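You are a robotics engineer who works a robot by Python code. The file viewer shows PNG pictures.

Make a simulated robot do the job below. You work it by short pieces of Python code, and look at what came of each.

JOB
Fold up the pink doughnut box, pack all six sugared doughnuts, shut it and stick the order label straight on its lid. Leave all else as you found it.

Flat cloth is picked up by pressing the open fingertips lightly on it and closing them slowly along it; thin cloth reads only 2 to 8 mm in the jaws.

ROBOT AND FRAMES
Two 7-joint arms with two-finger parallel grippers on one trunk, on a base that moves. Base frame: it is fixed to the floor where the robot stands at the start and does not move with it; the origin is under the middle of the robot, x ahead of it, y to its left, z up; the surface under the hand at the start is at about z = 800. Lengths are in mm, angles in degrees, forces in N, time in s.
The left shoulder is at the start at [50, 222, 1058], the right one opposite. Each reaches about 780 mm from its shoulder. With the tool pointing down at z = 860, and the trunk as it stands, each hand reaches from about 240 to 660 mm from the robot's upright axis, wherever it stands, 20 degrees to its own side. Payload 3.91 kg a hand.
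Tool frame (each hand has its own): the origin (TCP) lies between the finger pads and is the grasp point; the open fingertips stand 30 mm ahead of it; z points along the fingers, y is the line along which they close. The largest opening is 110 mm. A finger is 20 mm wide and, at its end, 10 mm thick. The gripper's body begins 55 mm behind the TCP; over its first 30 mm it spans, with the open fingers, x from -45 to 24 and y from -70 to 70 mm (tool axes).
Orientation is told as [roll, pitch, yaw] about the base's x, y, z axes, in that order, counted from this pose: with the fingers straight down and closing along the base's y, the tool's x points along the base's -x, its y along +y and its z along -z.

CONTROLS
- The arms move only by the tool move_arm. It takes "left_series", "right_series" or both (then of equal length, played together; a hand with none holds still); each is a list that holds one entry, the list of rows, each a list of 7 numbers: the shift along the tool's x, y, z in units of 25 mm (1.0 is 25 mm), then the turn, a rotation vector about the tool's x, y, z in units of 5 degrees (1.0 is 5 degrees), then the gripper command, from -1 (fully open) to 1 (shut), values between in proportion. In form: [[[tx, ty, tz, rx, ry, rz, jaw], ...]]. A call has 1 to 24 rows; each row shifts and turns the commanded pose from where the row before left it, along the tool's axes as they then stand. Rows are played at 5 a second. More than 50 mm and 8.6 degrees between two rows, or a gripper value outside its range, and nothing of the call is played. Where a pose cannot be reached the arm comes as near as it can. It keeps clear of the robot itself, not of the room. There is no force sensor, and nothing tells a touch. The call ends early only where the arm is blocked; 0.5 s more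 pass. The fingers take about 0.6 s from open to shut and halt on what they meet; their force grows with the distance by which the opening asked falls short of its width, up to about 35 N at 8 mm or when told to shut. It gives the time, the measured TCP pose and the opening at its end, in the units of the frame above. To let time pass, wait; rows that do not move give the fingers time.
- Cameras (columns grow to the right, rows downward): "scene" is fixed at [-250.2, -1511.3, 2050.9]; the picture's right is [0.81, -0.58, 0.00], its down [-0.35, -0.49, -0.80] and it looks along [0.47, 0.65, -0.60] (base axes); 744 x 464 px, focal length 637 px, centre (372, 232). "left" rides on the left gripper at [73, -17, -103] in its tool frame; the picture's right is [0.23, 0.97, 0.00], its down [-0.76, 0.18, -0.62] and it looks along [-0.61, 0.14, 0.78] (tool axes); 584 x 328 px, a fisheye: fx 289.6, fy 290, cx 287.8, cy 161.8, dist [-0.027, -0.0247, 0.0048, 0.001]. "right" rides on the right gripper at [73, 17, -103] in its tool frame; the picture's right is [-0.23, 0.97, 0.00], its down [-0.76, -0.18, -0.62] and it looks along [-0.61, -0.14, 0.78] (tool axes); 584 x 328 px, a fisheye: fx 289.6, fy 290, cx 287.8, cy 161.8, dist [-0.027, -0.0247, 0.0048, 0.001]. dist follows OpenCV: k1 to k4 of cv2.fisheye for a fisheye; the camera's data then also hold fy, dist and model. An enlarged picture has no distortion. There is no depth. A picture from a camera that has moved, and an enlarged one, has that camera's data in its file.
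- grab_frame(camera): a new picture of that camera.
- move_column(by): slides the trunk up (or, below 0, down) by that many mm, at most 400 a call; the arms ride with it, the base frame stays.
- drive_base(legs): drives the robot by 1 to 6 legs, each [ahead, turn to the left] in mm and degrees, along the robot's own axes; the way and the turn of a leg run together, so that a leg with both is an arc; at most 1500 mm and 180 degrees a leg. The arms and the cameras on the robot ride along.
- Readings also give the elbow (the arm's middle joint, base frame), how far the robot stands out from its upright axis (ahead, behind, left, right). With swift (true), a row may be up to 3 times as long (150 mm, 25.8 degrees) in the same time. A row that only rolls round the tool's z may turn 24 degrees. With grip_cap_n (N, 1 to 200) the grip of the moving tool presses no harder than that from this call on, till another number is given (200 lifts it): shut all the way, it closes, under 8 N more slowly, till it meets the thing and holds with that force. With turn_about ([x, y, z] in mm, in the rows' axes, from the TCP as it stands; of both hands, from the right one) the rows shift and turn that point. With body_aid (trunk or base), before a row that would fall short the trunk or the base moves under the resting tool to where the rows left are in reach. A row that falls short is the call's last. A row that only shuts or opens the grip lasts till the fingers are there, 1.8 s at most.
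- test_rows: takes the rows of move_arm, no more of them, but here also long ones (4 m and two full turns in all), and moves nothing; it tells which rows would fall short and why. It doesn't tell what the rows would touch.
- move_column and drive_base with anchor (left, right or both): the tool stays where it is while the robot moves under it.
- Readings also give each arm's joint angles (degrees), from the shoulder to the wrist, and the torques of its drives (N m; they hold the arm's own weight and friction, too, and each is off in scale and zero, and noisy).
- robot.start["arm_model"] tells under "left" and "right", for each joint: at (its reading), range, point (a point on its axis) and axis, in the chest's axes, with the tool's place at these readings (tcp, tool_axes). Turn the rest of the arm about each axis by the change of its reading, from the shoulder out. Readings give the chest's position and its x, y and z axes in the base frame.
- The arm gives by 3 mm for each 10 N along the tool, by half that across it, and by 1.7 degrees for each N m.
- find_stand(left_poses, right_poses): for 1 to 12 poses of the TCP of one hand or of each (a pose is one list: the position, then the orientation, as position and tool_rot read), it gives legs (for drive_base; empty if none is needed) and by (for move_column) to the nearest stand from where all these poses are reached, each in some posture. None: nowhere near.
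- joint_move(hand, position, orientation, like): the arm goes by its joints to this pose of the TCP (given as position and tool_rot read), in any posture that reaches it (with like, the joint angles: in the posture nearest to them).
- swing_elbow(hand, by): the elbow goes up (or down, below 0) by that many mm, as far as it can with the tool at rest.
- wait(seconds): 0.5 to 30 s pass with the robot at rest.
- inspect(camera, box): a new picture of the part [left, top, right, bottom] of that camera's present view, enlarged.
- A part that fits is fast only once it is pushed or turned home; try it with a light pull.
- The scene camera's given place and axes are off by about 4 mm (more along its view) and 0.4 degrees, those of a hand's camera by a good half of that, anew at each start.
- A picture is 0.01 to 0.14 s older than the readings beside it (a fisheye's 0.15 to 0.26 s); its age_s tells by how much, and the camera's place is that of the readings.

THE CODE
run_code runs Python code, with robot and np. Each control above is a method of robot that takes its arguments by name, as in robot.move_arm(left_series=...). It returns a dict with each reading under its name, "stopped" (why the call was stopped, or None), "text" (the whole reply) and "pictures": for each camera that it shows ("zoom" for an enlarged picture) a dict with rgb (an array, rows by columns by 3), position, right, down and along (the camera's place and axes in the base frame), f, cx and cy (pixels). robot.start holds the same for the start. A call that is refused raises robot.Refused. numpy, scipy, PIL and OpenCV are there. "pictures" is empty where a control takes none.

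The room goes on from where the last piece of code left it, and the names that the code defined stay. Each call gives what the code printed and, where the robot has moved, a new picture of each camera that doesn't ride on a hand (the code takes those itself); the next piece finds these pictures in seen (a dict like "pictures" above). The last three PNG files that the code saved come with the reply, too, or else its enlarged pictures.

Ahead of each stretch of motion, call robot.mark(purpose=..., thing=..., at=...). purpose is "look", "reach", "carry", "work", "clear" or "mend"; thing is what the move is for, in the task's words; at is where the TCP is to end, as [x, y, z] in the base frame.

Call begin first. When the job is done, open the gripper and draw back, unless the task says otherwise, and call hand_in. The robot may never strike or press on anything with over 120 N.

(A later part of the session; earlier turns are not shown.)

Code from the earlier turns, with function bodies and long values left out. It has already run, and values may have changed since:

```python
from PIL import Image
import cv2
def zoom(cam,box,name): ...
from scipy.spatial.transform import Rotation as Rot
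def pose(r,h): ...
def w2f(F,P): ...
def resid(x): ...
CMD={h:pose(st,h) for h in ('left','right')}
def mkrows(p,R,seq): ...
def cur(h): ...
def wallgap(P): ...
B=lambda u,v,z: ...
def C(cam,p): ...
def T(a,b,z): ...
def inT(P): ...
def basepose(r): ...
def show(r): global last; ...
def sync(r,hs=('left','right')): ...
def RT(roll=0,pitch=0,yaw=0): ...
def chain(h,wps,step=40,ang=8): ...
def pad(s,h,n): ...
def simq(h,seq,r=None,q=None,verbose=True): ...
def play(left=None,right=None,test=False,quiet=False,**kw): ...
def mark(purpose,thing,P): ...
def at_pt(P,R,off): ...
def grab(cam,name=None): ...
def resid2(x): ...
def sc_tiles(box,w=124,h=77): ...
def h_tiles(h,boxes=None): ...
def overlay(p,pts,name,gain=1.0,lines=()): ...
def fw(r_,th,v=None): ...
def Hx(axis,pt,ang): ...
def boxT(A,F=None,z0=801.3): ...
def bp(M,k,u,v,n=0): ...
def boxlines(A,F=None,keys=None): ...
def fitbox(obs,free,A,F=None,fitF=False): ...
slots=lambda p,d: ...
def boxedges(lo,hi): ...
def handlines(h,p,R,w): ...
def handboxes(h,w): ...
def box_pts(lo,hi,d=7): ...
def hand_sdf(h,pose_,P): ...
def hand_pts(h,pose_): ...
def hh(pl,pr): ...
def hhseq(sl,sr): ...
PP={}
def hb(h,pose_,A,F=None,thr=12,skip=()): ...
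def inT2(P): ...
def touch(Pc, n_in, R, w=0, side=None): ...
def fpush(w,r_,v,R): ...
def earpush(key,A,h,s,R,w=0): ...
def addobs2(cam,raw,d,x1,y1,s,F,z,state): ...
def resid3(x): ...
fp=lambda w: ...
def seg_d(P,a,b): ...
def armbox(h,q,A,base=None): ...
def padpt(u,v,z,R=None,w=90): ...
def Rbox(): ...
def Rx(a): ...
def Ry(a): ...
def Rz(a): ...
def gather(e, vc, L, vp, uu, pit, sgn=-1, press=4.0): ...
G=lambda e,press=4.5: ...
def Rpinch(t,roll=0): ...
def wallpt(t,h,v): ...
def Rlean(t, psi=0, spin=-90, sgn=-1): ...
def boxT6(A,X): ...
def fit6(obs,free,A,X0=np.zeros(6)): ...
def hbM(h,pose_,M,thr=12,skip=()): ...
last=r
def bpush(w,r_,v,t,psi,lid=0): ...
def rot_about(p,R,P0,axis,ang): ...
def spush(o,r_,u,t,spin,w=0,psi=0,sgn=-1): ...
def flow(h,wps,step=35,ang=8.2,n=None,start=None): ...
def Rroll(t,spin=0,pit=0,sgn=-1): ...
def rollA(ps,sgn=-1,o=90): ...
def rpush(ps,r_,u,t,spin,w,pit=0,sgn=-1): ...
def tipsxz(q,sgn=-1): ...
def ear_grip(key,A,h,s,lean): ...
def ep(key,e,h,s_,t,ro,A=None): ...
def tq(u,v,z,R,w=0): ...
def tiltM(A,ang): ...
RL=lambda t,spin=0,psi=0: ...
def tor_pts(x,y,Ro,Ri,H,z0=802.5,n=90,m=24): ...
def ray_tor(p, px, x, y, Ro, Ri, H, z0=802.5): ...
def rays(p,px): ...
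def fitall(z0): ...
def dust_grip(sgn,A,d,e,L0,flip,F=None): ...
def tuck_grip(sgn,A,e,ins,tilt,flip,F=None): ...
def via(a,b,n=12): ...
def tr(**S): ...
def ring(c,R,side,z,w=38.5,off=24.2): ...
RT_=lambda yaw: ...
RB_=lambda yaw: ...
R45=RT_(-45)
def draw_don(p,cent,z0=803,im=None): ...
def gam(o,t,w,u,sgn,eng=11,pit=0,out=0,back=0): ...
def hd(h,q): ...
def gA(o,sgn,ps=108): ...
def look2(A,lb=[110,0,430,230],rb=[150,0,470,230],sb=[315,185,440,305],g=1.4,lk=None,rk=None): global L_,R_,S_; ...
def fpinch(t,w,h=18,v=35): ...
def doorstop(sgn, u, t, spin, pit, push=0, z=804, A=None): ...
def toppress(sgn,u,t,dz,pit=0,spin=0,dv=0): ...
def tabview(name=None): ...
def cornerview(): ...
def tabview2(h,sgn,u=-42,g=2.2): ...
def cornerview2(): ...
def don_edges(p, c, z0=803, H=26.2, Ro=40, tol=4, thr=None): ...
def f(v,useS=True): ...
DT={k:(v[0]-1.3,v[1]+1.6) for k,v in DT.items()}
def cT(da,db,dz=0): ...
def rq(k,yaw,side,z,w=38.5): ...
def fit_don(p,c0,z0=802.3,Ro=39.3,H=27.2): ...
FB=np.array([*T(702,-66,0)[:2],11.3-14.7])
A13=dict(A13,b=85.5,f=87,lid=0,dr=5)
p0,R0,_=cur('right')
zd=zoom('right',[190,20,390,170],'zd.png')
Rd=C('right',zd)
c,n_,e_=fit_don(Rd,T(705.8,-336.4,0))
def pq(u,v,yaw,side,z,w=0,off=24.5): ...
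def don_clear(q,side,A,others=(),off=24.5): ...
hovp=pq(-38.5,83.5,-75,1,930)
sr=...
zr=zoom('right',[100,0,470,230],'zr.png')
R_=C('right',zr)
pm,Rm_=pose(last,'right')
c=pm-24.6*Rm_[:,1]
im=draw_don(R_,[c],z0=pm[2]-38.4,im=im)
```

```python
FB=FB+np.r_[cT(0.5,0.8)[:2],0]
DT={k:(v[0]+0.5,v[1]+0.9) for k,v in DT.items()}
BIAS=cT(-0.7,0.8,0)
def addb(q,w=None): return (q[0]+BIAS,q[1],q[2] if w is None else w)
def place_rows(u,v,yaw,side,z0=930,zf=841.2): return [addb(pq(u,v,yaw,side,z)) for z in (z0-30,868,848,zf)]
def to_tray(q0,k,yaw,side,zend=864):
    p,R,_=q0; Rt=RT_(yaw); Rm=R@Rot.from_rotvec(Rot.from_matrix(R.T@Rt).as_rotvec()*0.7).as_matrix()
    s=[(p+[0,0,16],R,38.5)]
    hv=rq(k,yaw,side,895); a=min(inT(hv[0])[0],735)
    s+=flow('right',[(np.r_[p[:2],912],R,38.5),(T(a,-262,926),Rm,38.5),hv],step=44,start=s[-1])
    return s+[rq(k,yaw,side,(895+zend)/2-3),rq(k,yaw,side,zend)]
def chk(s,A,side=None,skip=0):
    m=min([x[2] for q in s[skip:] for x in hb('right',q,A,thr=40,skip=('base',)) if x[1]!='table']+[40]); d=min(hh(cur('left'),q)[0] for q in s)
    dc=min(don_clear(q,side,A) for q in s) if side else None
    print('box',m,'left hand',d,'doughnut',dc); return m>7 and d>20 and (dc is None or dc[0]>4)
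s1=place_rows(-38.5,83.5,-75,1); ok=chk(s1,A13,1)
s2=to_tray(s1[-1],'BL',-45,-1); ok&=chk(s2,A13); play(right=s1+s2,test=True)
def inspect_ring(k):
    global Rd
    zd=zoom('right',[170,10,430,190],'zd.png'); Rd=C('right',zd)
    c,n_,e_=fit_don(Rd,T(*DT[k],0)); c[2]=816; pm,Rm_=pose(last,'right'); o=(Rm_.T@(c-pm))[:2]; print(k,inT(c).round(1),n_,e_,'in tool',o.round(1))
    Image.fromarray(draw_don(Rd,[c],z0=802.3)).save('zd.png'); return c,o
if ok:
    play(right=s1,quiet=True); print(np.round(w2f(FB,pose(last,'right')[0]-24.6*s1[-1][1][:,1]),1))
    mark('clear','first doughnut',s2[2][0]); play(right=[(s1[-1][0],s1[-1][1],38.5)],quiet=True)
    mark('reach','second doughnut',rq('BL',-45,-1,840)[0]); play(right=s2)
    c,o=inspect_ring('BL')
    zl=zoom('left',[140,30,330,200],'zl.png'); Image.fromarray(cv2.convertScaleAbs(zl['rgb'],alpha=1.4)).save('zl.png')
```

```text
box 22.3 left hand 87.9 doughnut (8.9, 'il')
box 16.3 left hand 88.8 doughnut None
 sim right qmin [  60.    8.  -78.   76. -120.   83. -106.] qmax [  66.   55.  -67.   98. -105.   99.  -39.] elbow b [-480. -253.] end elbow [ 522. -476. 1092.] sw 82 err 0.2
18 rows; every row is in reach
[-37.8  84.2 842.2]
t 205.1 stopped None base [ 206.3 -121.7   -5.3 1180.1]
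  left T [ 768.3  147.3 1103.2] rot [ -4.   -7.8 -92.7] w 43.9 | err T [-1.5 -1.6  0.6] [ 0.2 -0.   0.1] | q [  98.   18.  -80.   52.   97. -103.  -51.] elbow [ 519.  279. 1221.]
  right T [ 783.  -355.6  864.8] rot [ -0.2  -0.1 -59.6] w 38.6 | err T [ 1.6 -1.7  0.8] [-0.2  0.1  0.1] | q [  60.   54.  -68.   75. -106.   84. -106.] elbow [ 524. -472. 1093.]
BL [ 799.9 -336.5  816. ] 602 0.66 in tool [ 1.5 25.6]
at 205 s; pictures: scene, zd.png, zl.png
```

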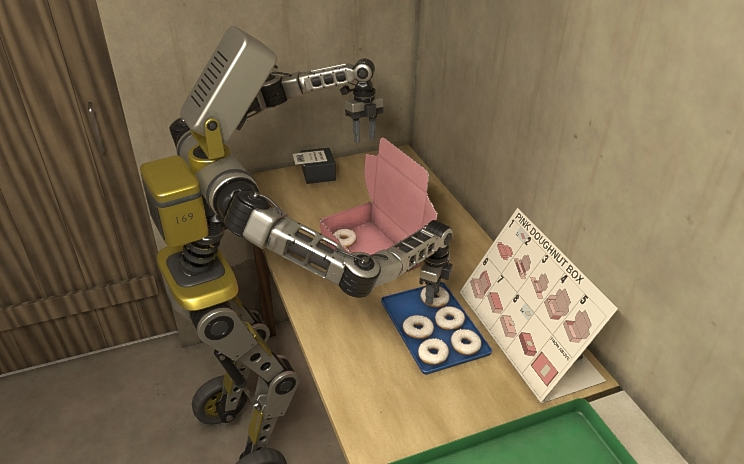

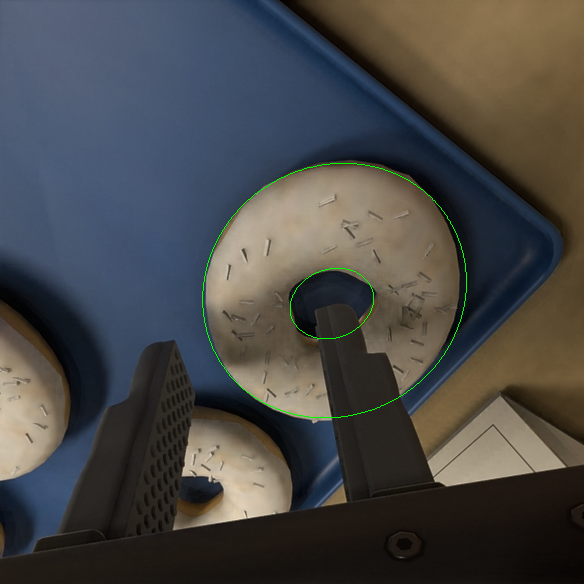

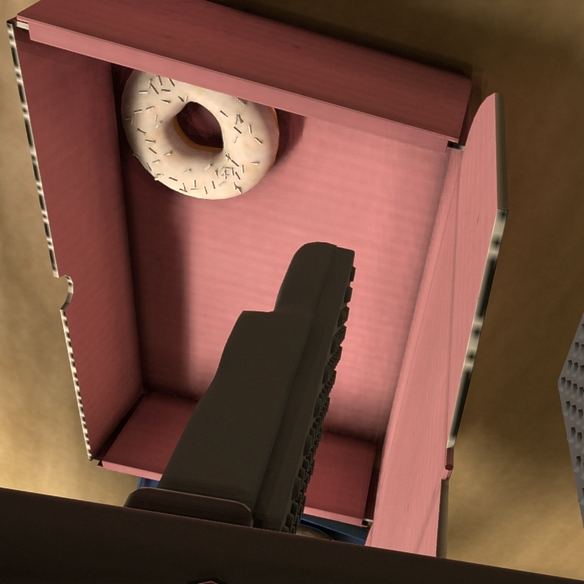

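```python
PLACED=[(-37.8,84.2)]
def cycle(name,o,side,u,v,yaw,nxt=None,nname=None,hb_min=7):
    p0,R0,_=cur('right'); want=np.array([0,-24.5 if side>0 else 25.3]); d=R0@np.r_[(o-want)*0.8,0]
    g=[(np.r_[(p0+d)[:2],z],R0,38.5) for z in (852,844,840)]
    pgr=g[-1][0]; hovp=addb(pq(u,v,yaw,side,930)); Rb_=hovp[1]; a=min(inT(pgr)[0],738)
    Rm=R0@Rot.from_rotvec(Rot.from_matrix(R0.T@Rb_).as_rotvec()*0.4).as_matrix()
    st=(pgr+[0,0,14],R0,0); dirv=T(a,-262,0)-np.r_[pgr[:2],0]; dirv/=np.linalg.norm(dirv)
    sc=[st]+flow('right',[(np.r_[pgr[:2],885]+dirv*8,R0,0),(T(a,-262,934),Rm,0),hovp],step=42,start=st)+place_rows(u,v,yaw,side)
    ok=chk(sc,A13,side)
    PP_=np.vstack([tor_pts(*B(x,y,0)[:2],40,13,27,z0=802.6,n=40,m=12).reshape(-1,3) for x,y in PLACED])
    fo=hand_sdf('right',(sc[-1][0],sc[-1][1],40),PP_).min(); print('fingers to packed doughnuts',round(fo,1),'gap',min(round(np.hypot(u-x,v-y)-79,1) for x,y in PLACED)); ok&=fo>2
    s2=to_tray(sc[-1],*nxt) if nxt else []
    if nxt: ok&=chk(s2,A13)
    allr=g+sc+s2; idx=np.unique(np.linspace(0,len(allr)-1,24).round().astype(int)); t_=robot.test_rows(right_series=[mkrows(*CMD['right'],[allr[i] for i in idx])])['text']; print(t_)
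    if not ok or 'every row' not in t_: print('NOT PLAYED'); return
    play(right=g,quiet=True); ez=pose(last,'right')[0][2]-840
    if ez>2.5: print('loaded on insertion',ez); show(last); return
    play(right=[(pgr,R0,0)],quiet=True); w=last['right_width']; print('ez',round(ez,1),'width',w)
    if not 24<w<34: show(last); return
    mark('carry',name,sc[-1][0]); play(right=sc,quiet=True)
    pm,Rm_=pose(last,'right'); c=w2f(FB,pm-side*24.6*Rm_[:,1]); print('set at',c.round(1),'width',last['right_width']); PLACED.append(tuple(c[:2]))
    mark('clear',name,sc[-1][0]+[0,0,70]); play(right=[(sc[-1][0],sc[-1][1],38.5)],quiet=True)
    if nxt:
        mark('reach',nname,rq(*nxt,840)[0]); play(right=s2)
        globals()['c'],globals()['o']=inspect_ring(nxt[0])
    zl=zoom('left',[140,30,330,200],'zl.png'); Image.fromarray(cv2.convertScaleAbs(zl['rgb'],alpha=1.4)).save('zl.png')
cycle('second doughnut',o,-1,45.5,83.5,-50,('FM',-45,1),'third doughnut')
```

```text
box 14.0 left hand 76.7 doughnut (6.6, 'b')
fingers to packed doughnuts 4.7 gap 4.3
box 15.3 left hand 87.5 doughnut None
every row is in reach
ez 0.8 width 29.2
set at [ 44.1  82.4 840.8] width 29.3
t 215.0 stopped None base [ 207.1 -122.2   -5.3 1181. ]
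  left T [ 768.3  147.3 1103.4] rot [ -4.   -7.8 -92.7] w 43.9 | err T [-1.5 -1.6  0.8] [ 0.2 -0.   0.1] | q [  98.   18.  -80.   52.   97. -102.  -51.] elbow [ 517.  281. 1220.]
  right T [ 723.5 -414.9  865.9] rot [  0.2  -0.1 -59.5] w 38.2 | err T [ 1.9 -1.3  1.9] [ 0.  -0.2  0.2] | q [  54.   69.  -66.   89. -102.   79. -108.] elbow [ 462. -529. 1112.]
FM [ 707.4 -431.2  816. ] 594 1.05 in tool [  0.1 -23.1]
at 215 s; pictures: scene, zd.png, zl.png
```

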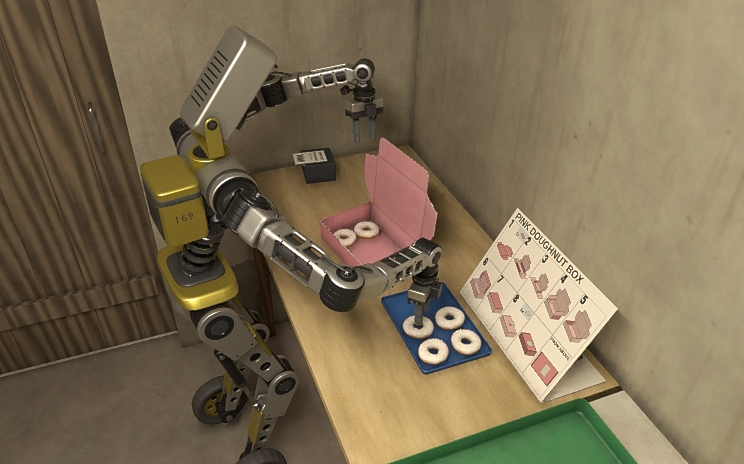

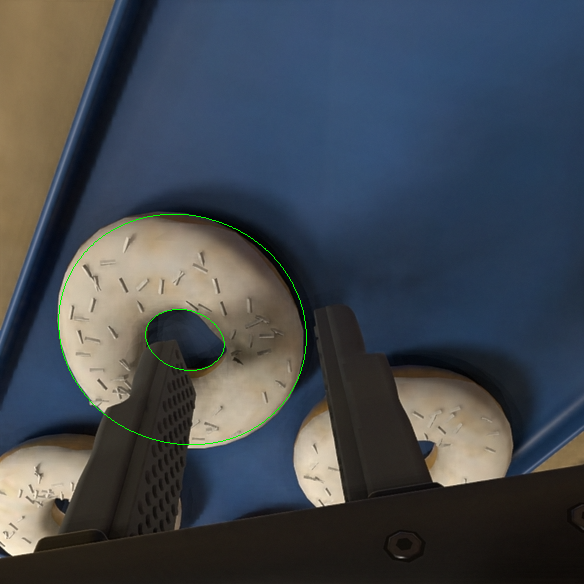

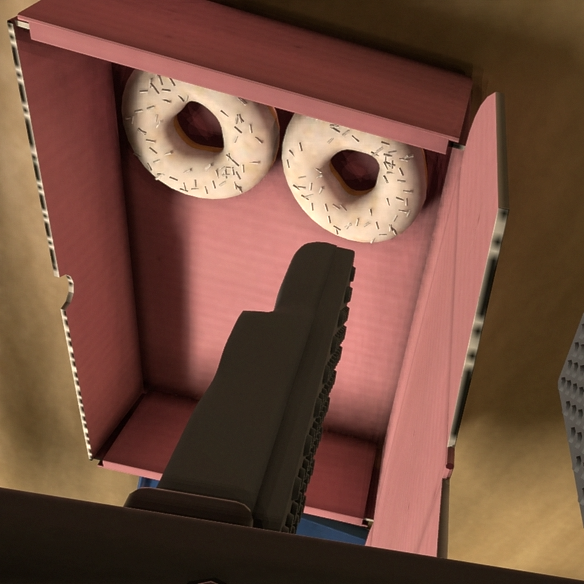

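```python
cycle('third doughnut',o,1,-38,0.3,-66,('BM',-45,-1),'fourth doughnut')
```

```text
box 26.1 left hand 120.0 doughnut (12.6, 'f')
fingers to packed doughnuts 22.3 gap 4.9
box 15.3 left hand 127.8 doughnut None
every row is in reach
ez -0.3 width 29.0
set at [-37.3   1.9 842.2] width 29.0
t 224.6 stopped None base [ 207.  -122.2   -5.3 1181. ]
  left T [ 768.3  147.3 1103.4] rot [ -4.   -7.8 -92.7] w 43.9 | err T [-1.5 -1.6  0.8] [ 0.2 -0.   0.1] | q [  98.   18.  -80.   52.   97. -102.  -51.] elbow [ 517.  281. 1220.]
  right T [ 782.8 -448.5  865.3] rot [  0.   -0.2 -59.7] w 37.6 | err T [ 1.5 -0.7  1.3] [-0.2 -0.1 -0. ] | q [  60.   60.  -67.   66. -102.   81. -121.] elbow [ 502. -496. 1103.]
BM [ 800.  -430.1  816. ] 611 0.95 in tool [ 1.  25.2]
at 225 s; pictures: scene, zd.png, zl.png
```

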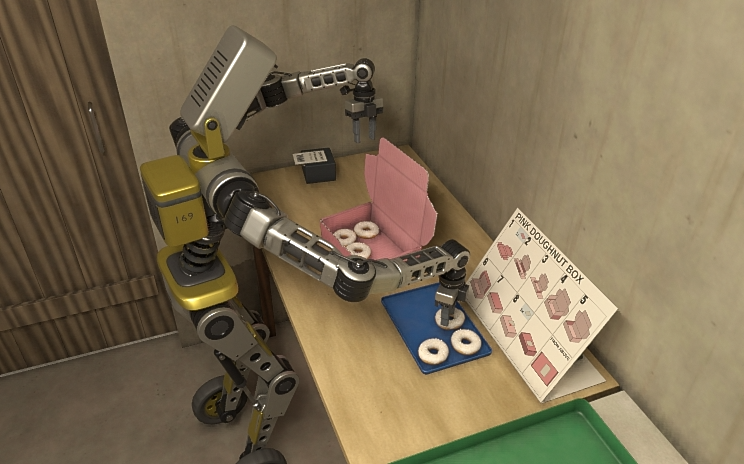

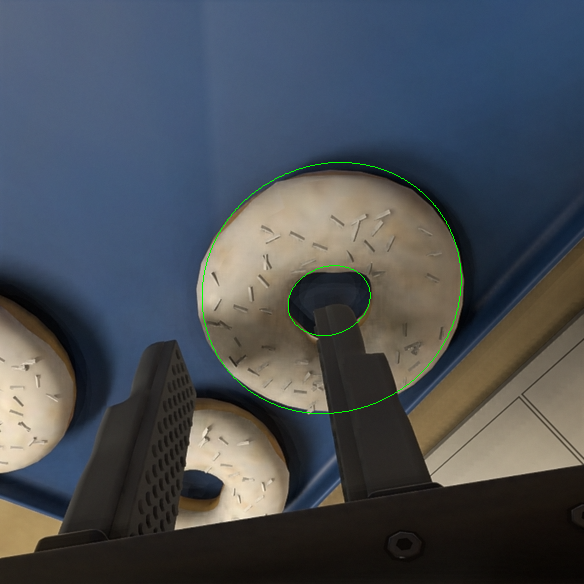

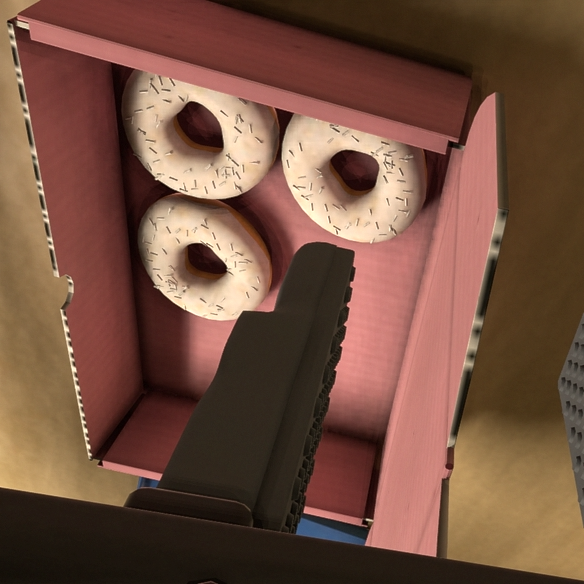

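```python
cycle('fourth doughnut',np.array([0.,25.2]),-1,46.5,0.3,-40,('BR',-50,-1),'fifth doughnut')
```

```text
box 13.8 left hand 147.3 doughnut (5.5, 'b')
fingers to packed doughnuts 14.2 gap 3.2
box 14.1 left hand 153.2 doughnut None
every row is in reach
ez 0.9 width 27.6
set at [ 46.   -0.4 841.9] width 27.6
t 234.5 stopped None base [ 208.3 -121.7   -5.3 1177.8]
  left T [ 768.3  147.3 1103.4] rot [ -4.   -7.8 -92.7] w 43.9 | err T [-1.5 -1.6  0.8] [ 0.2 -0.   0.1] | q [  98.   17.  -80.   52.   97. -103.  -51.] elbow [ 516.  277. 1220.]
  right T [ 780.2 -542.8  863.9] rot [ -0.1  -0.1 -64.7] w 39.0 | err T [ 0.2 -2.5 -0.1] [-0.1  0.  -0. ] | q [  60.   61.  -64.   50. -100.   80. -134.] elbow [ 499. -503. 1106.]
BR [ 798.5 -526.5  816. ] 558 0.91 in tool [ 0.7 24.6]
at 235 s; pictures: scene, zd.png, zl.png
```

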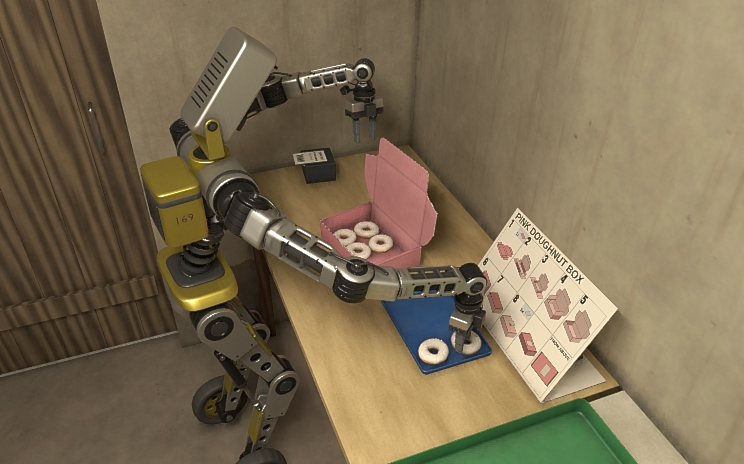

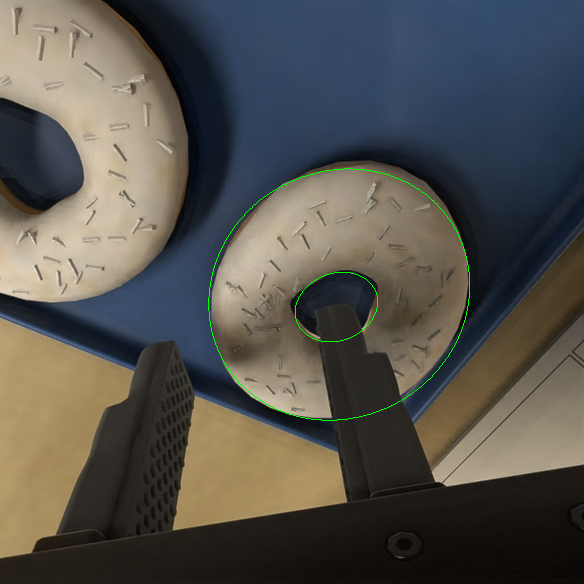

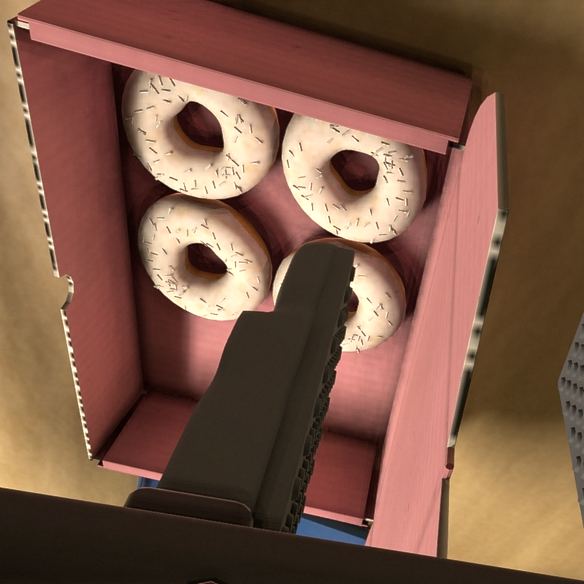

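```python
cycle('fifth doughnut',np.array([1.2,24.4]),-1,46.3,-83,-78,('FR',-45,1),'sixth doughnut')
```

```text
box 17.1 left hand 170.8 doughnut (5.7, 'b')
fingers to packed doughnuts 30.8 gap 3.6
box 11.1 left hand 176.3 doughnut None
every row is in reach
ez 0.6 width 28.6
set at [ 45.4 -83.6 839.8] width 28.6
t 244.2 stopped None base [ 208.3 -121.8   -5.3 1177.8]
  left T [ 768.3  147.2 1103.4] rot [ -4.   -7.7 -92.7] w 43.9 | err T [-1.5 -1.7  0.8] [ 0.3 -0.1  0.1] | q [  98.   17.  -80.   52.   97. -103.  -51.] elbow [ 516.  277. 1220.]
  right T [ 723.9 -506.6  864.3] rot [ -0.1   0.1 -59.5] w 38.5 | err T [2.3 1.  0.3] [0.  0.1 0.2] | q [  52.   74.  -65.   77.  -97.   77. -124.] elbow [ 444. -541. 1122.]
FR [ 706.5 -524.6  816. ] 572 0.93 in tool [ -0.4 -25. ]
at 244 s; pictures: scene, zd.png, zl.png
```

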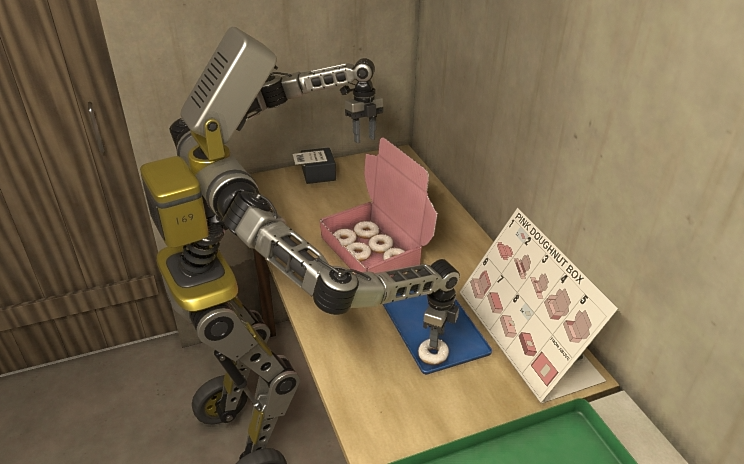

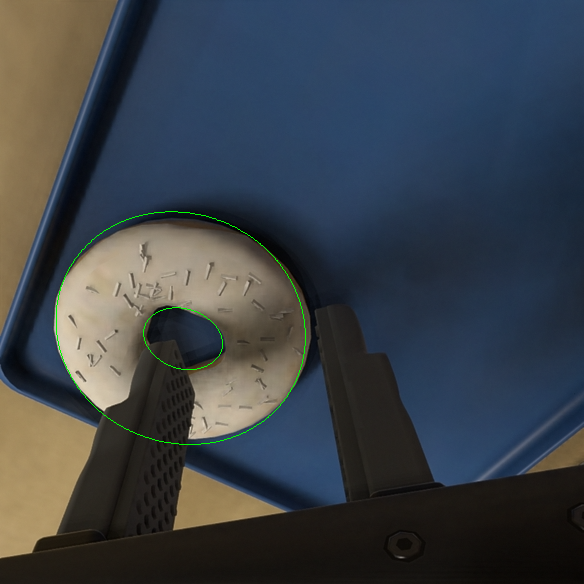

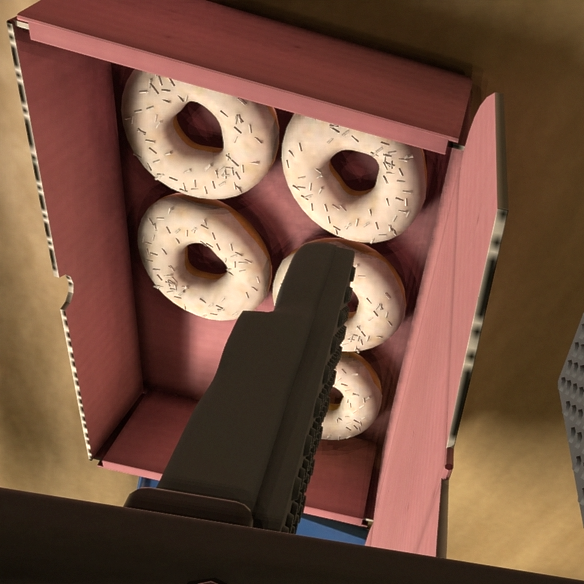

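```python
zl=zoom('left',[100,0,400,230],'zl.png'); Image.fromarray(cv2.convertScaleAbs(zl['rgb'],alpha=1.4)).save('zl.png')
zs=zoom('scene',[300,170,480,320],'zs.png')
c,o=inspect_ring('FR')
```

```text
FR [ 706.5 -524.5  816. ] 613 0.92 in tool [ -0.3 -24.9]
at 244 s; pictures: zl.png, zs.png, zd.png
```

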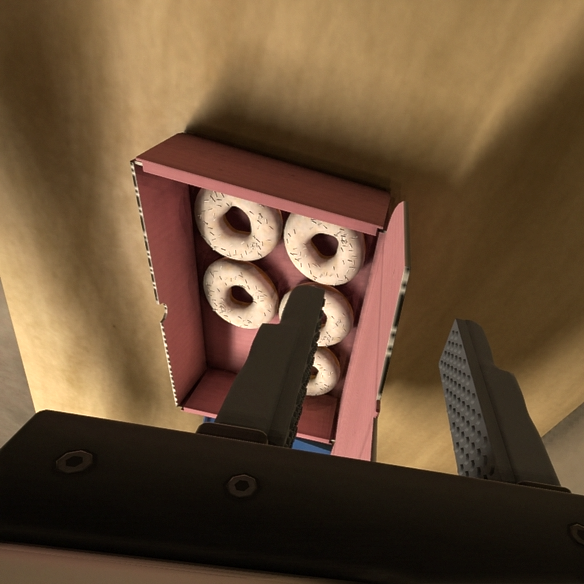

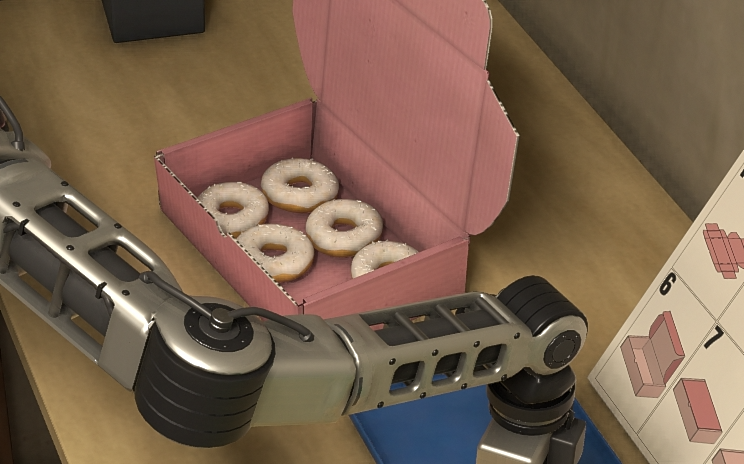

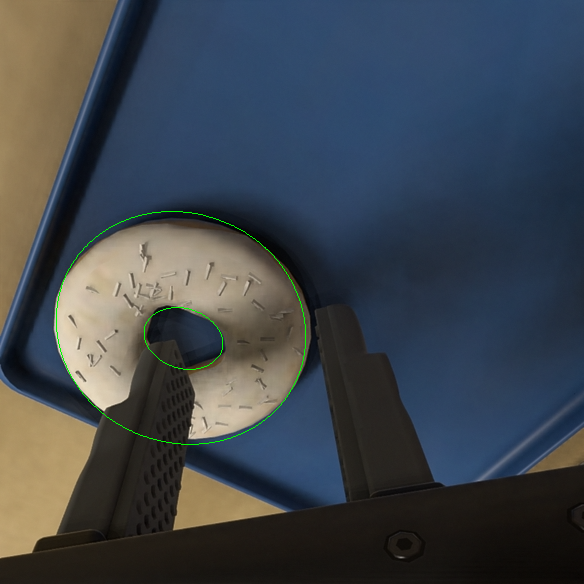

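```python
cycle('sixth doughnut', o, 1, -38, -82, -45)
show(last)
```

```text
box 25.6 left hand 207.3 doughnut (12.2, 'ir')
fingers to packed doughnuts 8.1 gap 4.4
every row is in reach
ez -0.2 width 28.9
set at [-39.1 -82.4 841.6] width 28.9
t 250.6 stopped None base [ 207.5 -122.1   -5.3 1179.4]
  left T [ 768.3  147.3 1103.4] rot [ -4.   -7.8 -92.7] w 43.9 | err T [-1.5 -1.6  0.8] [ 0.2 -0.   0.1] | q [  98.   17.  -80.   52.   97. -103.  -51.] elbow [ 516.  279. 1218.]
  right T [ 693.8 -133.4  841.6] rot [  0.2   0.1 -48.4] w 38.4 | err T [-0.4 -1.5  0.4] [ 0.2 -0.1 -0. ] | q [  59.   34.  -75.   94. -116.   88.  -80.] elbow [ 559. -390. 1051.]
at 251 s; pictures: scene, zl.png
```

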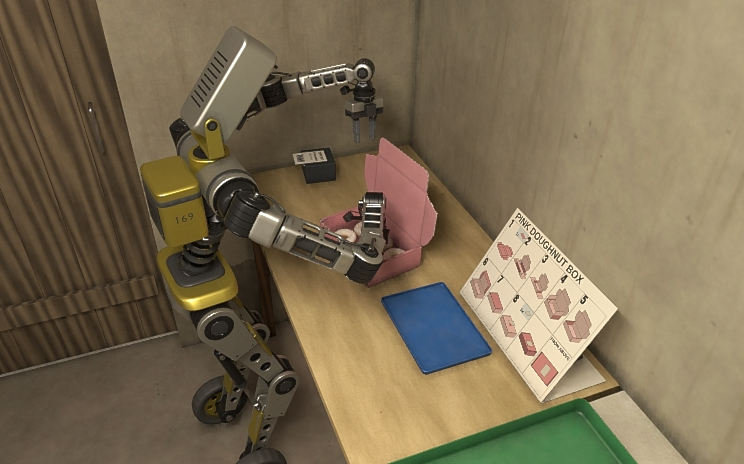

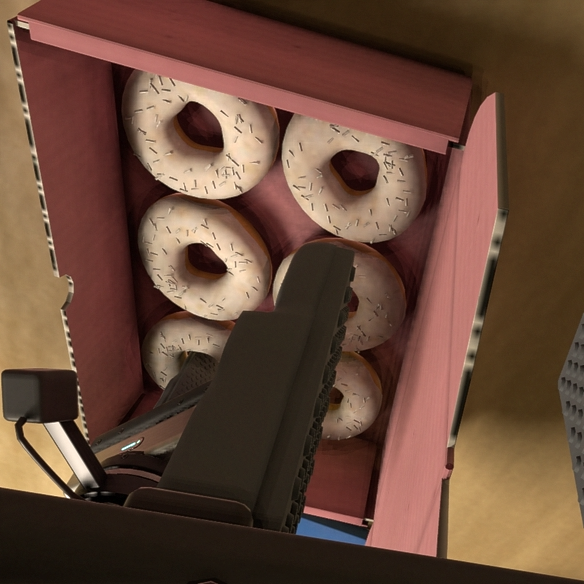

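```python
zs=zoom('scene',[460,200,620,410],'zc.png')
zs=zoom('scene',[315,125,455,295],'zs.png'); S_=C('scene',zs)
Image.fromarray(np.hstack([cv2.convertScaleAbs(zs['rgb'],alpha=1.2),overlay(S_,[],None,gain=1.2,lines=boxlines(A13))])).resize((2*zs['rgb'].shape[1]*3//2,zs['rgb'].shape[0]*3//2)).save('zs.png')
zl=zoom('left',[100,0,400,230],'zl.png'); L_=C('left',zl)
Image.fromarray(np.hstack([cv2.convertScaleAbs(zl['rgb'],alpha=1.4),overlay(L_,[],None,gain=1.4,lines=boxlines(A13))])).save('zl.png')
print(inT(np.r_[FB[:2],0]),FB[2]+14.7)
```

```text
[702.5 -65.2   0. ] 11.3
at 251 s; pictures: zc.png, zl.png
```

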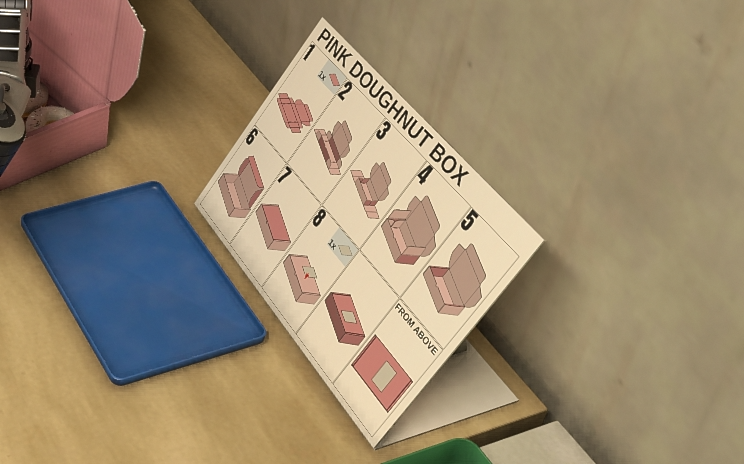

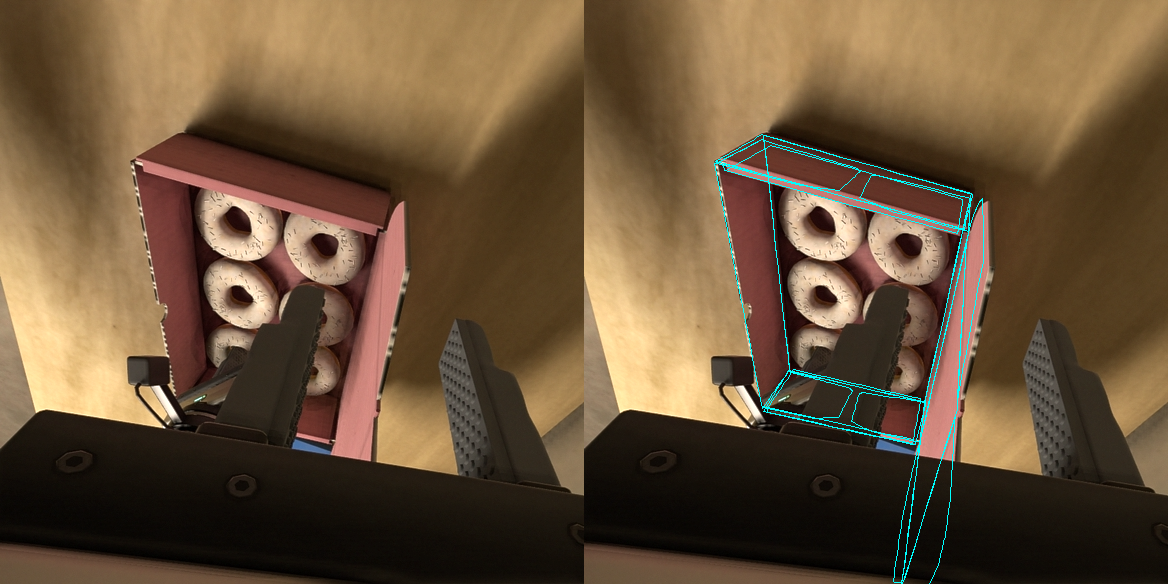

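```python
zs=zoom('scene',[315,125,455,295],'zs.png'); S_=C('scene',zs)
im=np.hstack([cv2.convertScaleAbs(zs['rgb'],alpha=1.2),overlay(S_,[],None,gain=1.2,lines=boxlines(A13))]); Image.fromarray(im).save('zs2.png')
zc=zoom('scene',[465,255,560,390],'zc.png')
import os; print(os.getcwd())
```

```text
/workdir/runs/start0
at 251 s; pictures: zs.png, zs2.png, zc.png
```

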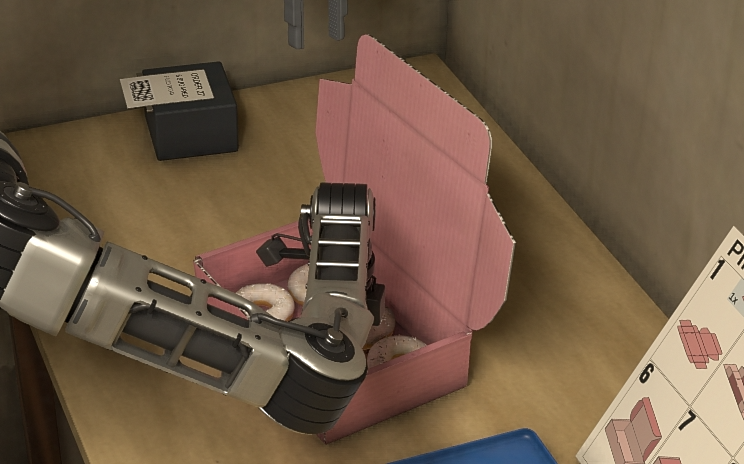

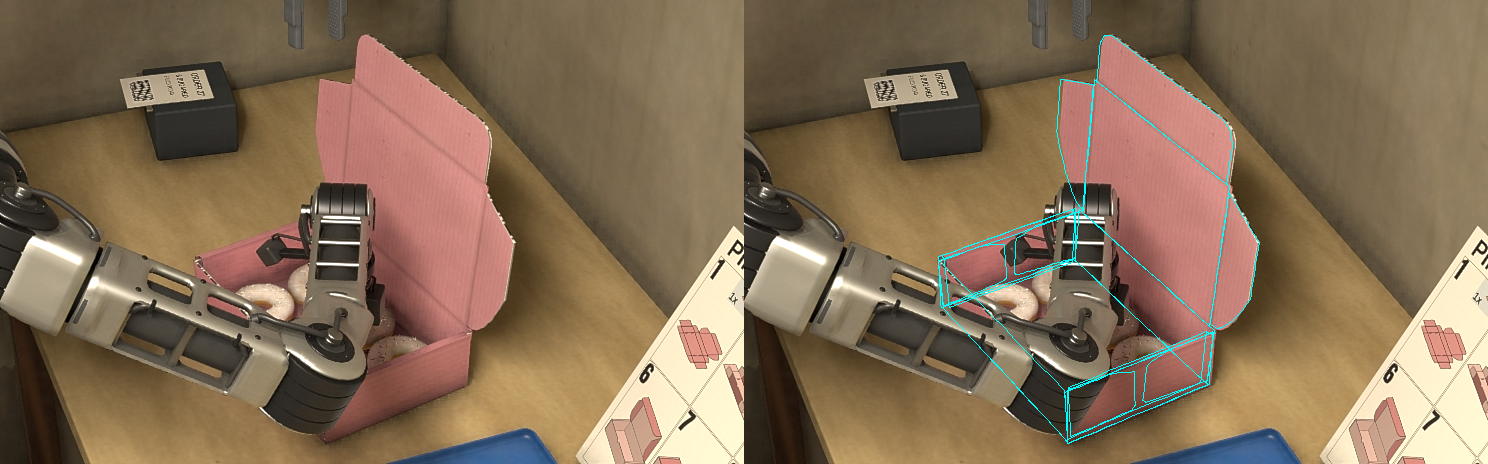

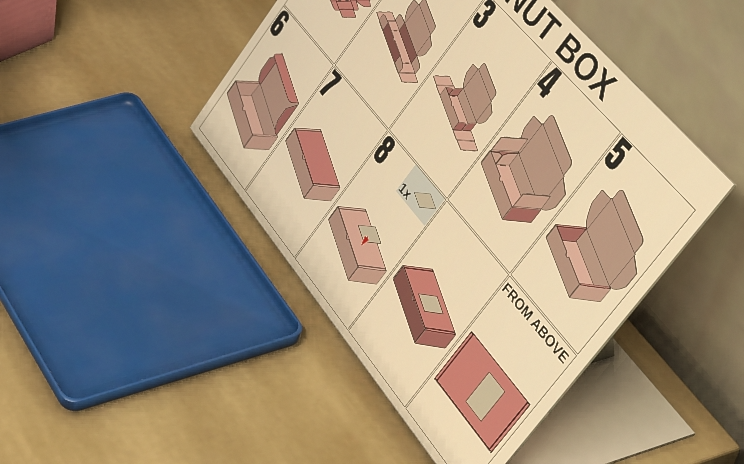

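```python
A14=dict(A13); A14.update(b=85.5,lid=0,dl=2,dr=4)
def AA(A,**k): A=dict(A); A.update(k); return A
def dg(sgn,A,d=128,e=46,L0=8,w=0,F=None,back=0):
    p,R=dust_grip(sgn,A,d,e,L0,0 if sgn>0 else 1,F); return (p-back*R[:,2],R,w)
hovR=dg(-1,A14,w=40,back=52); hovL=dg(1,A14,w=40,back=52)
print(inT(hovR[0]).round(),inT(hovL[0]).round(), inT(cur('left')[0]).round())
p0,R0,_=cur('right')
def slerp(Ra,Rb,f): return Ra@Rot.from_rotvec(Rot.from_matrix(Ra.T@Rb).as_rotvec()*f).as_matrix()
up=[(p0+[0,0,16],R0,38.5),(p0+[0,0,48],R0,38.5)]
sR=up+flow('right',[(p0+[0,0,85],R0,38.5),(B(-15,-140,1010),slerp(R0,hovR[1],.35),40),(B(40,-178,1080),slerp(R0,hovR[1],.75),40),hovR],start=up[-1],step=45)
print(len(sR)); 
for q in sR: print(w2f(FB,q[0]).round(),hb('right',q,A14,thr=25,skip=('base',)))
fold=[AA(A14,dl=a,dr=a) for a in np.linspace(4,92,13)[1:]]
lidS=[AA(A14,dl=92,dr=92,lid=a) for a in np.linspace(0,50,9)[1:]]
fullR=sR+[dg(-1,A14,w=40)]+[dg(-1,A) for A in fold+lidS]
fullL=[hovL,dg(1,A14,w=40)]+[dg(1,A) for A in fold+lidS]
oR=simq('right',fullR); oL=simq('left',fullL)
for i in (len(sR)-1,len(sR),len(sR)+6,len(sR)+12,len(sR)+16,len(fullR)-1): print('R',oR[i][0].round(),oR[i][1].round(),round(oR[i][4],1))
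for i in (0,1,7,13,17,len(fullL)-1): print('L',oL[i][0].round(),oL[i][1].round(),round(oL[i][4],1))
tr(right=fullR); tr(left=fullL)
for A in [A14,fold[5],fold[-1],lidS[3],lidS[-1]]:
    print(A['dl'],A['lid'],hb('left',dg(1,A),A,thr=15,skip=('dl',)),hb('right',dg(-1,A),A,thr=15,skip=('dr',)),hh(dg(1,A),dg(-1,A)))
```

```text
[ 847. -227. 1083.] [ 775.  140. 1083.] [ 770.  149. 1103.]
10
[-21. -64. 857.] []
[-21. -64. 889.] []
[-21. -67. 929.] []
[-19. -94. 960.] []
[ -16. -122.  990.] []
[  -8. -145. 1020.] []
[  13. -159. 1046.] []
[  34. -174. 1072.] []
[  69. -182. 1081.] [('tip+', 'dr', 19.1)]
[ 110. -187. 1083.] []
 sim right qmin [  40.   27.  -75.   46. -172.   74.  -79.] qmax [ 89.  62. -57. 138. -95. 113.  78.] elbow b [-511. -349.] end elbow [ 463. -511. 1066.] sw 78 err 0.2
 sim left qmin [  85.   16. -112.   50.   23. -100.  -49.] qmax [ 96.  26. -80. 127.  96. -86. 118.] elbow b [271. 316.] end elbow [ 510.  294. 1146.] sw 97 err 0.1
R [  89.   27.  -62.   46. -101.  110.  -69.] [ 607. -349. 1185.] 0.0
R [  83.   29.  -63.   52. -101.  106.  -67.] [ 603. -360. 1155.] 0.2
R [  77.   36.  -59.   74. -103.  105.  -10.] [ 587. -397. 1135.] 0.0
R [  76.   33.  -59.   82. -109.  108.   42.] [ 592. -381. 1127.] 0.0
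R [  61.   52.  -58.  121. -126.   92.   59.] [ 530. -467. 1094.] 0.0
R [  40.   62.  -67.  138. -172.   74.   78.] [ 463. -511. 1066.] 0.0
L [  96.   16.  -80.   50.   96. -100.  -49.] [ 520.  271. 1211.] 0.0
L [ 91.  17. -82.  55.  95. -95. -47.] [ 519.  278. 1185.] 0.1
L [ 91.  22. -84.  74.  91. -92.  12.] [ 508.  302. 1188.] 0.0
L [ 93.  16. -86.  74.  89. -94.  62.] [ 521.  272. 1197.] 0.0
L [ 92.  26. -94. 112.  62. -86.  92.] [ 500.  316. 1189.] 0.0
L [  85.   20. -112.  127.   23.  -97.  118.] [ 510.  294. 1146.] 0.0
right hand would fall short: row 24 (row 24: joint 5 at its end (1 is at the shoulder); short by 10.0 mm and 3.0 degrees; another posture of the arm reaches the last pose; with body_aid the robot looks for a place from which the rows are in reach)
every row is in reach
2 0 [] [] (242.2, 'L block', 'R cam')
48.0 0 [] [] (223.8, 'L housing', 'R housing')
92.0 0 [('block', 'tuck', 12.4)] [] (143.9, 'L housing', 'R housing')
92 25.0 [('block', 'tuck', 12.4)] [] (143.9, 'L housing', 'R housing')
92 50.0 [('block', 'tuck', 12.4)] [] (143.9, 'L housing', 'R housing')
at 251 s; pictures: scene
```

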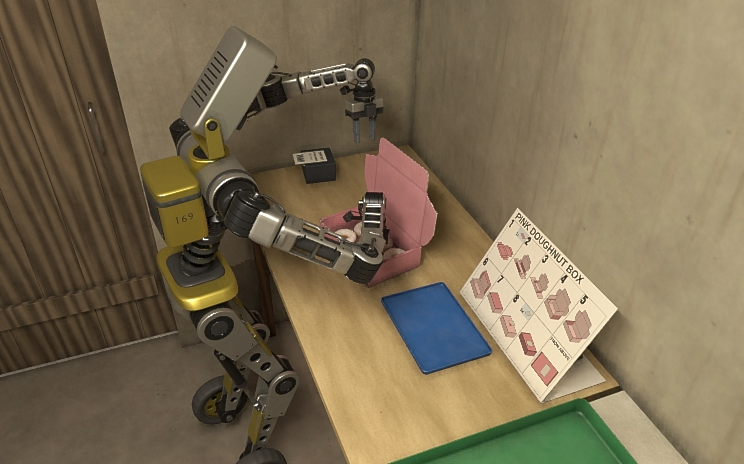

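```python
for (d,e,L0) in [(128,46,8),(128,48,2),(128,50,-2),(122,50,0),(132,50,0)]:
    hR=dg(-1,A14,d,e,L0,w=40,back=52)
    s=sR[:-1]+[hR,dg(-1,A14,d,e,L0,w=40)]+[dg(-1,A,d,e,L0) for A in fold]+[dg(-1,AA(fold[-1],lid=l),d,e,L0) for l in (8,16,24,32,40,44,48,52,56)]
    oo=simq('right',s,verbose=False)
    print((d,e,L0),'q6max',max(x[0][5] for x in oo).round(),[(x[0][3].round(),x[0][4].round()) for x in oo[-5:]],[hb('right',dg(-1,A,d,e,L0),A,thr=25,skip=('dr',)) for A in (A14,fold[-1])])
    tr(right=s[:-1])
# tuck grips
TS=[(0,50),(25,52),(50,56),(75,61),(95,67),(101,72),(98,77)]
def tg(sgn,A,e=42,ins=20,tilt=0,flip=0,w=0,back=0,F=None):
    p,R=tuck_grip(sgn,A,e,ins,tilt,flip,F); return (p-back*R[:,2],R,w)
Af=fold[-1]; AL=AA(Af,lid=50)
for flip in (0,1):
    sL=fullL+[dg(1,AL,w=20,back=40)]
    sL+=via(sL[-1],tg(1,AL,flip=flip,w=30,back=35),10)+[tg(1,AA(Af,tuck=t,lid=l),flip=flip) for t,l in TS]
    oo=simq('left',sL,verbose=False); print('left flip',flip)
    for x in oo[-8:]: print('  ',x[0].round(),x[1].round(),round(x[4],1))
    tr(left=sL)
    for t,l in TS: A=AA(Af,tuck=t,lid=l); print('   ',t,l,hb('left',tg(1,A,flip=flip,w=1.5),A,thr=12,skip=('tuck',)))
```

```text
(128, 46, 8) q6max 113.0 [(np.float64(135.0), np.float64(-149.0)), (np.float64(137.0), np.float64(-158.0)), (np.float64(138.0), np.float64(-167.0)), (np.float64(138.0), np.float64(-177.0)), (np.float64(138.0), np.float64(-187.0))] [[('cam', 'tuck', 17.1)], [('cam', 'tuck', 23.8)]]
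right hand would fall short: row 24 (row 24: joint 5 at its end (1 is at the shoulder); short by 14.0 mm and 5.0 degrees; another posture of the arm reaches the last pose; with body_aid the robot looks for a place from which the rows are in reach)
(128, 48, 2) q6max 113.0 [(np.float64(132.0), np.float64(-141.0)), (np.float64(135.0), np.float64(-148.0)), (np.float64(137.0), np.float64(-157.0)), (np.float64(138.0), np.float64(-166.0)), (np.float64(138.0), np.float64(-176.0))] [[('cam', 'tuck', 9.1)], [('housing', 'tuck', 23.8), ('cam', 'tuck', 22.4)]]
every row is in reach
(128, 50, -2) q6max 115.0 [(np.float64(130.0), np.float64(-136.0)), (np.float64(133.0), np.float64(-143.0)), (np.float64(135.0), np.float64(-151.0)), (np.float64(137.0), np.float64(-159.0)), (np.float64(138.0), np.float64(-169.0))] [[('cam', 'tuck', 5.0), ('stalk', 'tuck', 24.6)], [('housing', 'tuck', 18.6), ('cyl', 'tuck', 19.8), ('cam', 'tuck', 24.1)]]
every row is in reach
(122, 50, 0) q6max 113.0 [(np.float64(130.0), np.float64(-139.0)), (np.float64(133.0), np.float64(-146.0)), (np.float64(135.0), np.float64(-154.0)), (np.float64(136.0), np.float64(-163.0)), (np.float64(137.0), np.float64(-173.0))] [[('cam', 'tuck', 3.6), ('stalk', 'tuck', 22.8)], [('housing', 'tuck', 22.8), ('cyl', 'tuck', 19.8), ('cam', 'tuck', 19.9)]]
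every row is in reach
(132, 50, 0) q6max 114.0 [(np.float64(132.0), np.float64(-138.0)), (np.float64(135.0), np.float64(-145.0)), (np.float64(137.0), np.float64(-154.0)), (np.float64(138.0), np.float64(-163.0)), (np.float64(139.0), np.float64(-172.0))] [[('cam', 'tuck', 10.3)], [('housing', 'tuck', 22.8), ('cam', 'tuck', 24.8)]]
every row is in reach
left flip 0
   [ 115.   39. -159.  108. -123.  -62.  157.] [ 435.  376. 1262.] 0.0
   [ 112.   35. -154.  108. -118.  -58.  155.] [ 451.  363. 1258.] 0.0
   [ 107.   39. -150.  109. -122.  -55.  126.] [ 445.  376. 1232.] 0.0
   [  98.   41. -145.  107. -127.  -52.   95.] [ 442.  385. 1197.] 0.0
   [  89.   42. -139.  103. -132.  -51.   67.] [ 439.  388. 1162.] 0.0
   [  82.   42. -133.   97. -137.  -51.   43.] [ 437.  385. 1133.] 0.0
   [  78.   41. -131.   94. -140.  -52.   32.] [ 436.  382. 1117.] 0.1
   [  75.   41. -130.   92. -140.  -53.   29.] [ 436.  378. 1106.] 0.0
every row is in reach
    0 50 []
    25 52 []
    50 56 []
    75 61 [('fin-', 'dl', 10.8)]
    95 67 [('tip-', 'dl', 3.2), ('fin-', 'dl', 4.8)]
    101 72 [('tip+', 'dl', 10.9), ('tip-', 'dl', -0.3), ('fin-', 'dl', 4.7), ('fin-', 'ol', 10.6), ('fin-', 'sl', 10.6)]
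    98 77 [('tip+', 'f', 3.8), ('fin+', 'f', 2.6), ('tip+', 'efl', 4.5), ('tip-', 'efl', 3.1), ('fin+', 'efl', 2.6), ('fin-', 'efl', -0.0), ('tip-', 'dl', 1.5), ('fin-', 'dl', 4.7), ('tip+', 'ol', 4.6), ('tip-', 'ol', 4.4), ('fin+', 'ol', -0.8), ('fin-', 'ol', -3.3), ('tip+', 'sl', 1.9), ('tip-', 'sl', 0.4), ('fin+', 'sl', -1.0), ('fin-', 'sl', -3.5), ('tip+', 'il', 2.2), ('tip-', 'il', 0.4), ('fin+', 'il', 1.2), ('fin-', 'il', -0.9)]
left flip 1
   [ 46.  59. -64. 108. 162. -44.  35.] [ 329.  426. 1069.] 0.0
   [ 48.  54. -67. 108. 159. -38.  38.] [ 350.  414. 1059.] 0.0
   [ 39.  53. -60. 109. 153. -39.  12.] [ 333.  408. 1036.] 0.0
   [ 29.  50. -53. 107. 147. -42. -17.] [ 317.  395. 1008.] 0.0
   [ 22.  45. -47. 103. 140. -47. -47.] [306. 375. 980.] 0.0
   [ 18.  40. -42.  97. 135. -52. -74.] [301. 354. 958.] 0.1
   [ 16.  37. -40.  94. 133. -55. -86.] [298. 342. 948.] 0.0
   [ 15.  36. -39.  92. 133. -56. -90.] [294. 337. 943.] 0.0
every row is in reach
    0 50 []
    25 52 []
    50 56 []
    75 61 [('fin+', 'dl', 10.8)]
    95 67 [('tip+', 'dl', 3.2), ('fin+', 'dl', 4.8)]
    101 72 [('tip+', 'dl', -0.3), ('tip-', 'dl', 10.9), ('fin+', 'dl', 4.7), ('fin+', 'ol', 10.6), ('fin+', 'sl', 10.6), ('cam', 'table', 5.2)]
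    98 77 [('tip-', 'f', 3.8), ('fin-', 'f', 2.6), ('tip+', 'efl', 3.1), ('tip-', 'efl', 4.5), ('fin+', 'efl', -0.0), ('fin-', 'efl', 2.6), ('tip+', 'dl', 1.5), ('fin+', 'dl', 4.7), ('tip+', 'ol', 4.4), ('tip-', 'ol', 4.6), ('fin+', 'ol', -3.3), ('fin-', 'ol', -0.8), ('tip+', 'sl', 0.4), ('tip-', 'sl', 1.9), ('fin+', 'sl', -3.5), ('fin-', 'sl', -1.0), ('tip+', 'il', 0.4), ('tip-', 'il', 2.2), ('fin+', 'il', -0.9), ('fin-', 'il', 1.2), ('cam', 'table', -10.5)]
at 251 s; pictures: scene
```

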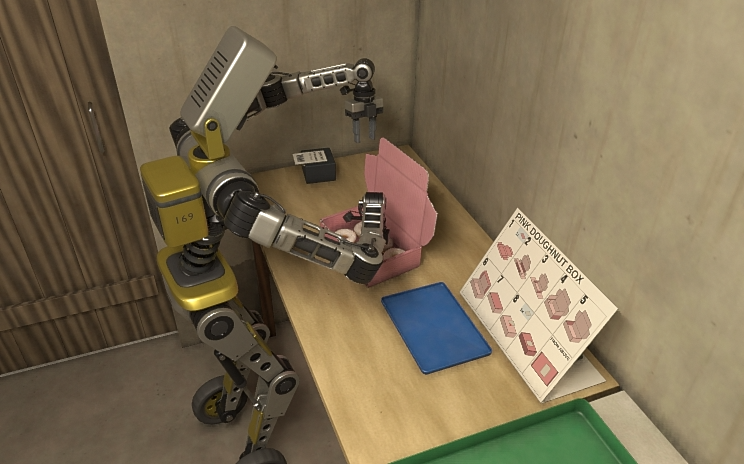

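```python
GR=dict(d=130,e=48,L0=3); GL=dict(d=128,e=46,L0=8)
hovR=dg(-1,A14,w=40,back=46,**GR)
sR=up+flow('right',[(p0+[0,0,85],R0,38.5),(B(-15,-135,1005),slerp(R0,hovR[1],.4),40),(B(35,-178,1082),slerp(R0,hovR[1],.8),40),(hovR[0]+[0,0,6],hovR[1],40)],start=up[-1],step=45)
sR[-1]=hovR
dense=sR[:1]+[x for a,b in zip(sR[:-1],sR[1:]) for x in [(q[0],q[1],b[2]) for q in via(a,b,3)]]
m=min([x[2] for q in dense for x in hb('right',q,A14,thr=40,skip=('base',)) if x[1]!='table']); print(m,hhseq([cur('left')],sR))
t_=robot.test_rows(right_series=[mkrows(*CMD['right'],sR)])['text']; print(t_)
if m>8 and 'every row' in t_:
    mark('clear','sixth doughnut',up[-1][0]); 
    mark('reach','right dust flap of the lid',hovR[0]); play(right=sR)
    look2(A14,[170,0,430,230],[150,0,470,260],[315,125,455,295],lk=['lid','tuck','dl','b','ol'],rk=['lid','tuck','dr','b','orr','f'])
```

```text
16.4 (207.8, 'L tip-', 'R cam', 2)
every row is in reach
t 253.2 stopped None base [ 207.4 -122.1   -5.3 1179.4]
  left T [ 768.1  147.1 1103.6] rot [ -4.   -7.7 -92.7] w 43.9 | err T [-1.7 -1.7  1. ] [ 0.3 -0.1  0.1] | q [  98.   17.  -79.   52.   96. -103.  -51.] elbow [ 516.  277. 1221.]
  right T [ 845.8 -221.9 1079.4] rot [ -4.5   2.5 -97.8] w 38.9 | err T [-0.1  0.1 -0.2] [-0.2  0.  -0.2] | q [ 97.  27. -83.  46. -88. 104. -67.] elbow [ 608. -345. 1215.]
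at 253 s; pictures: scene, zl.png, zr.png, zs.png
```

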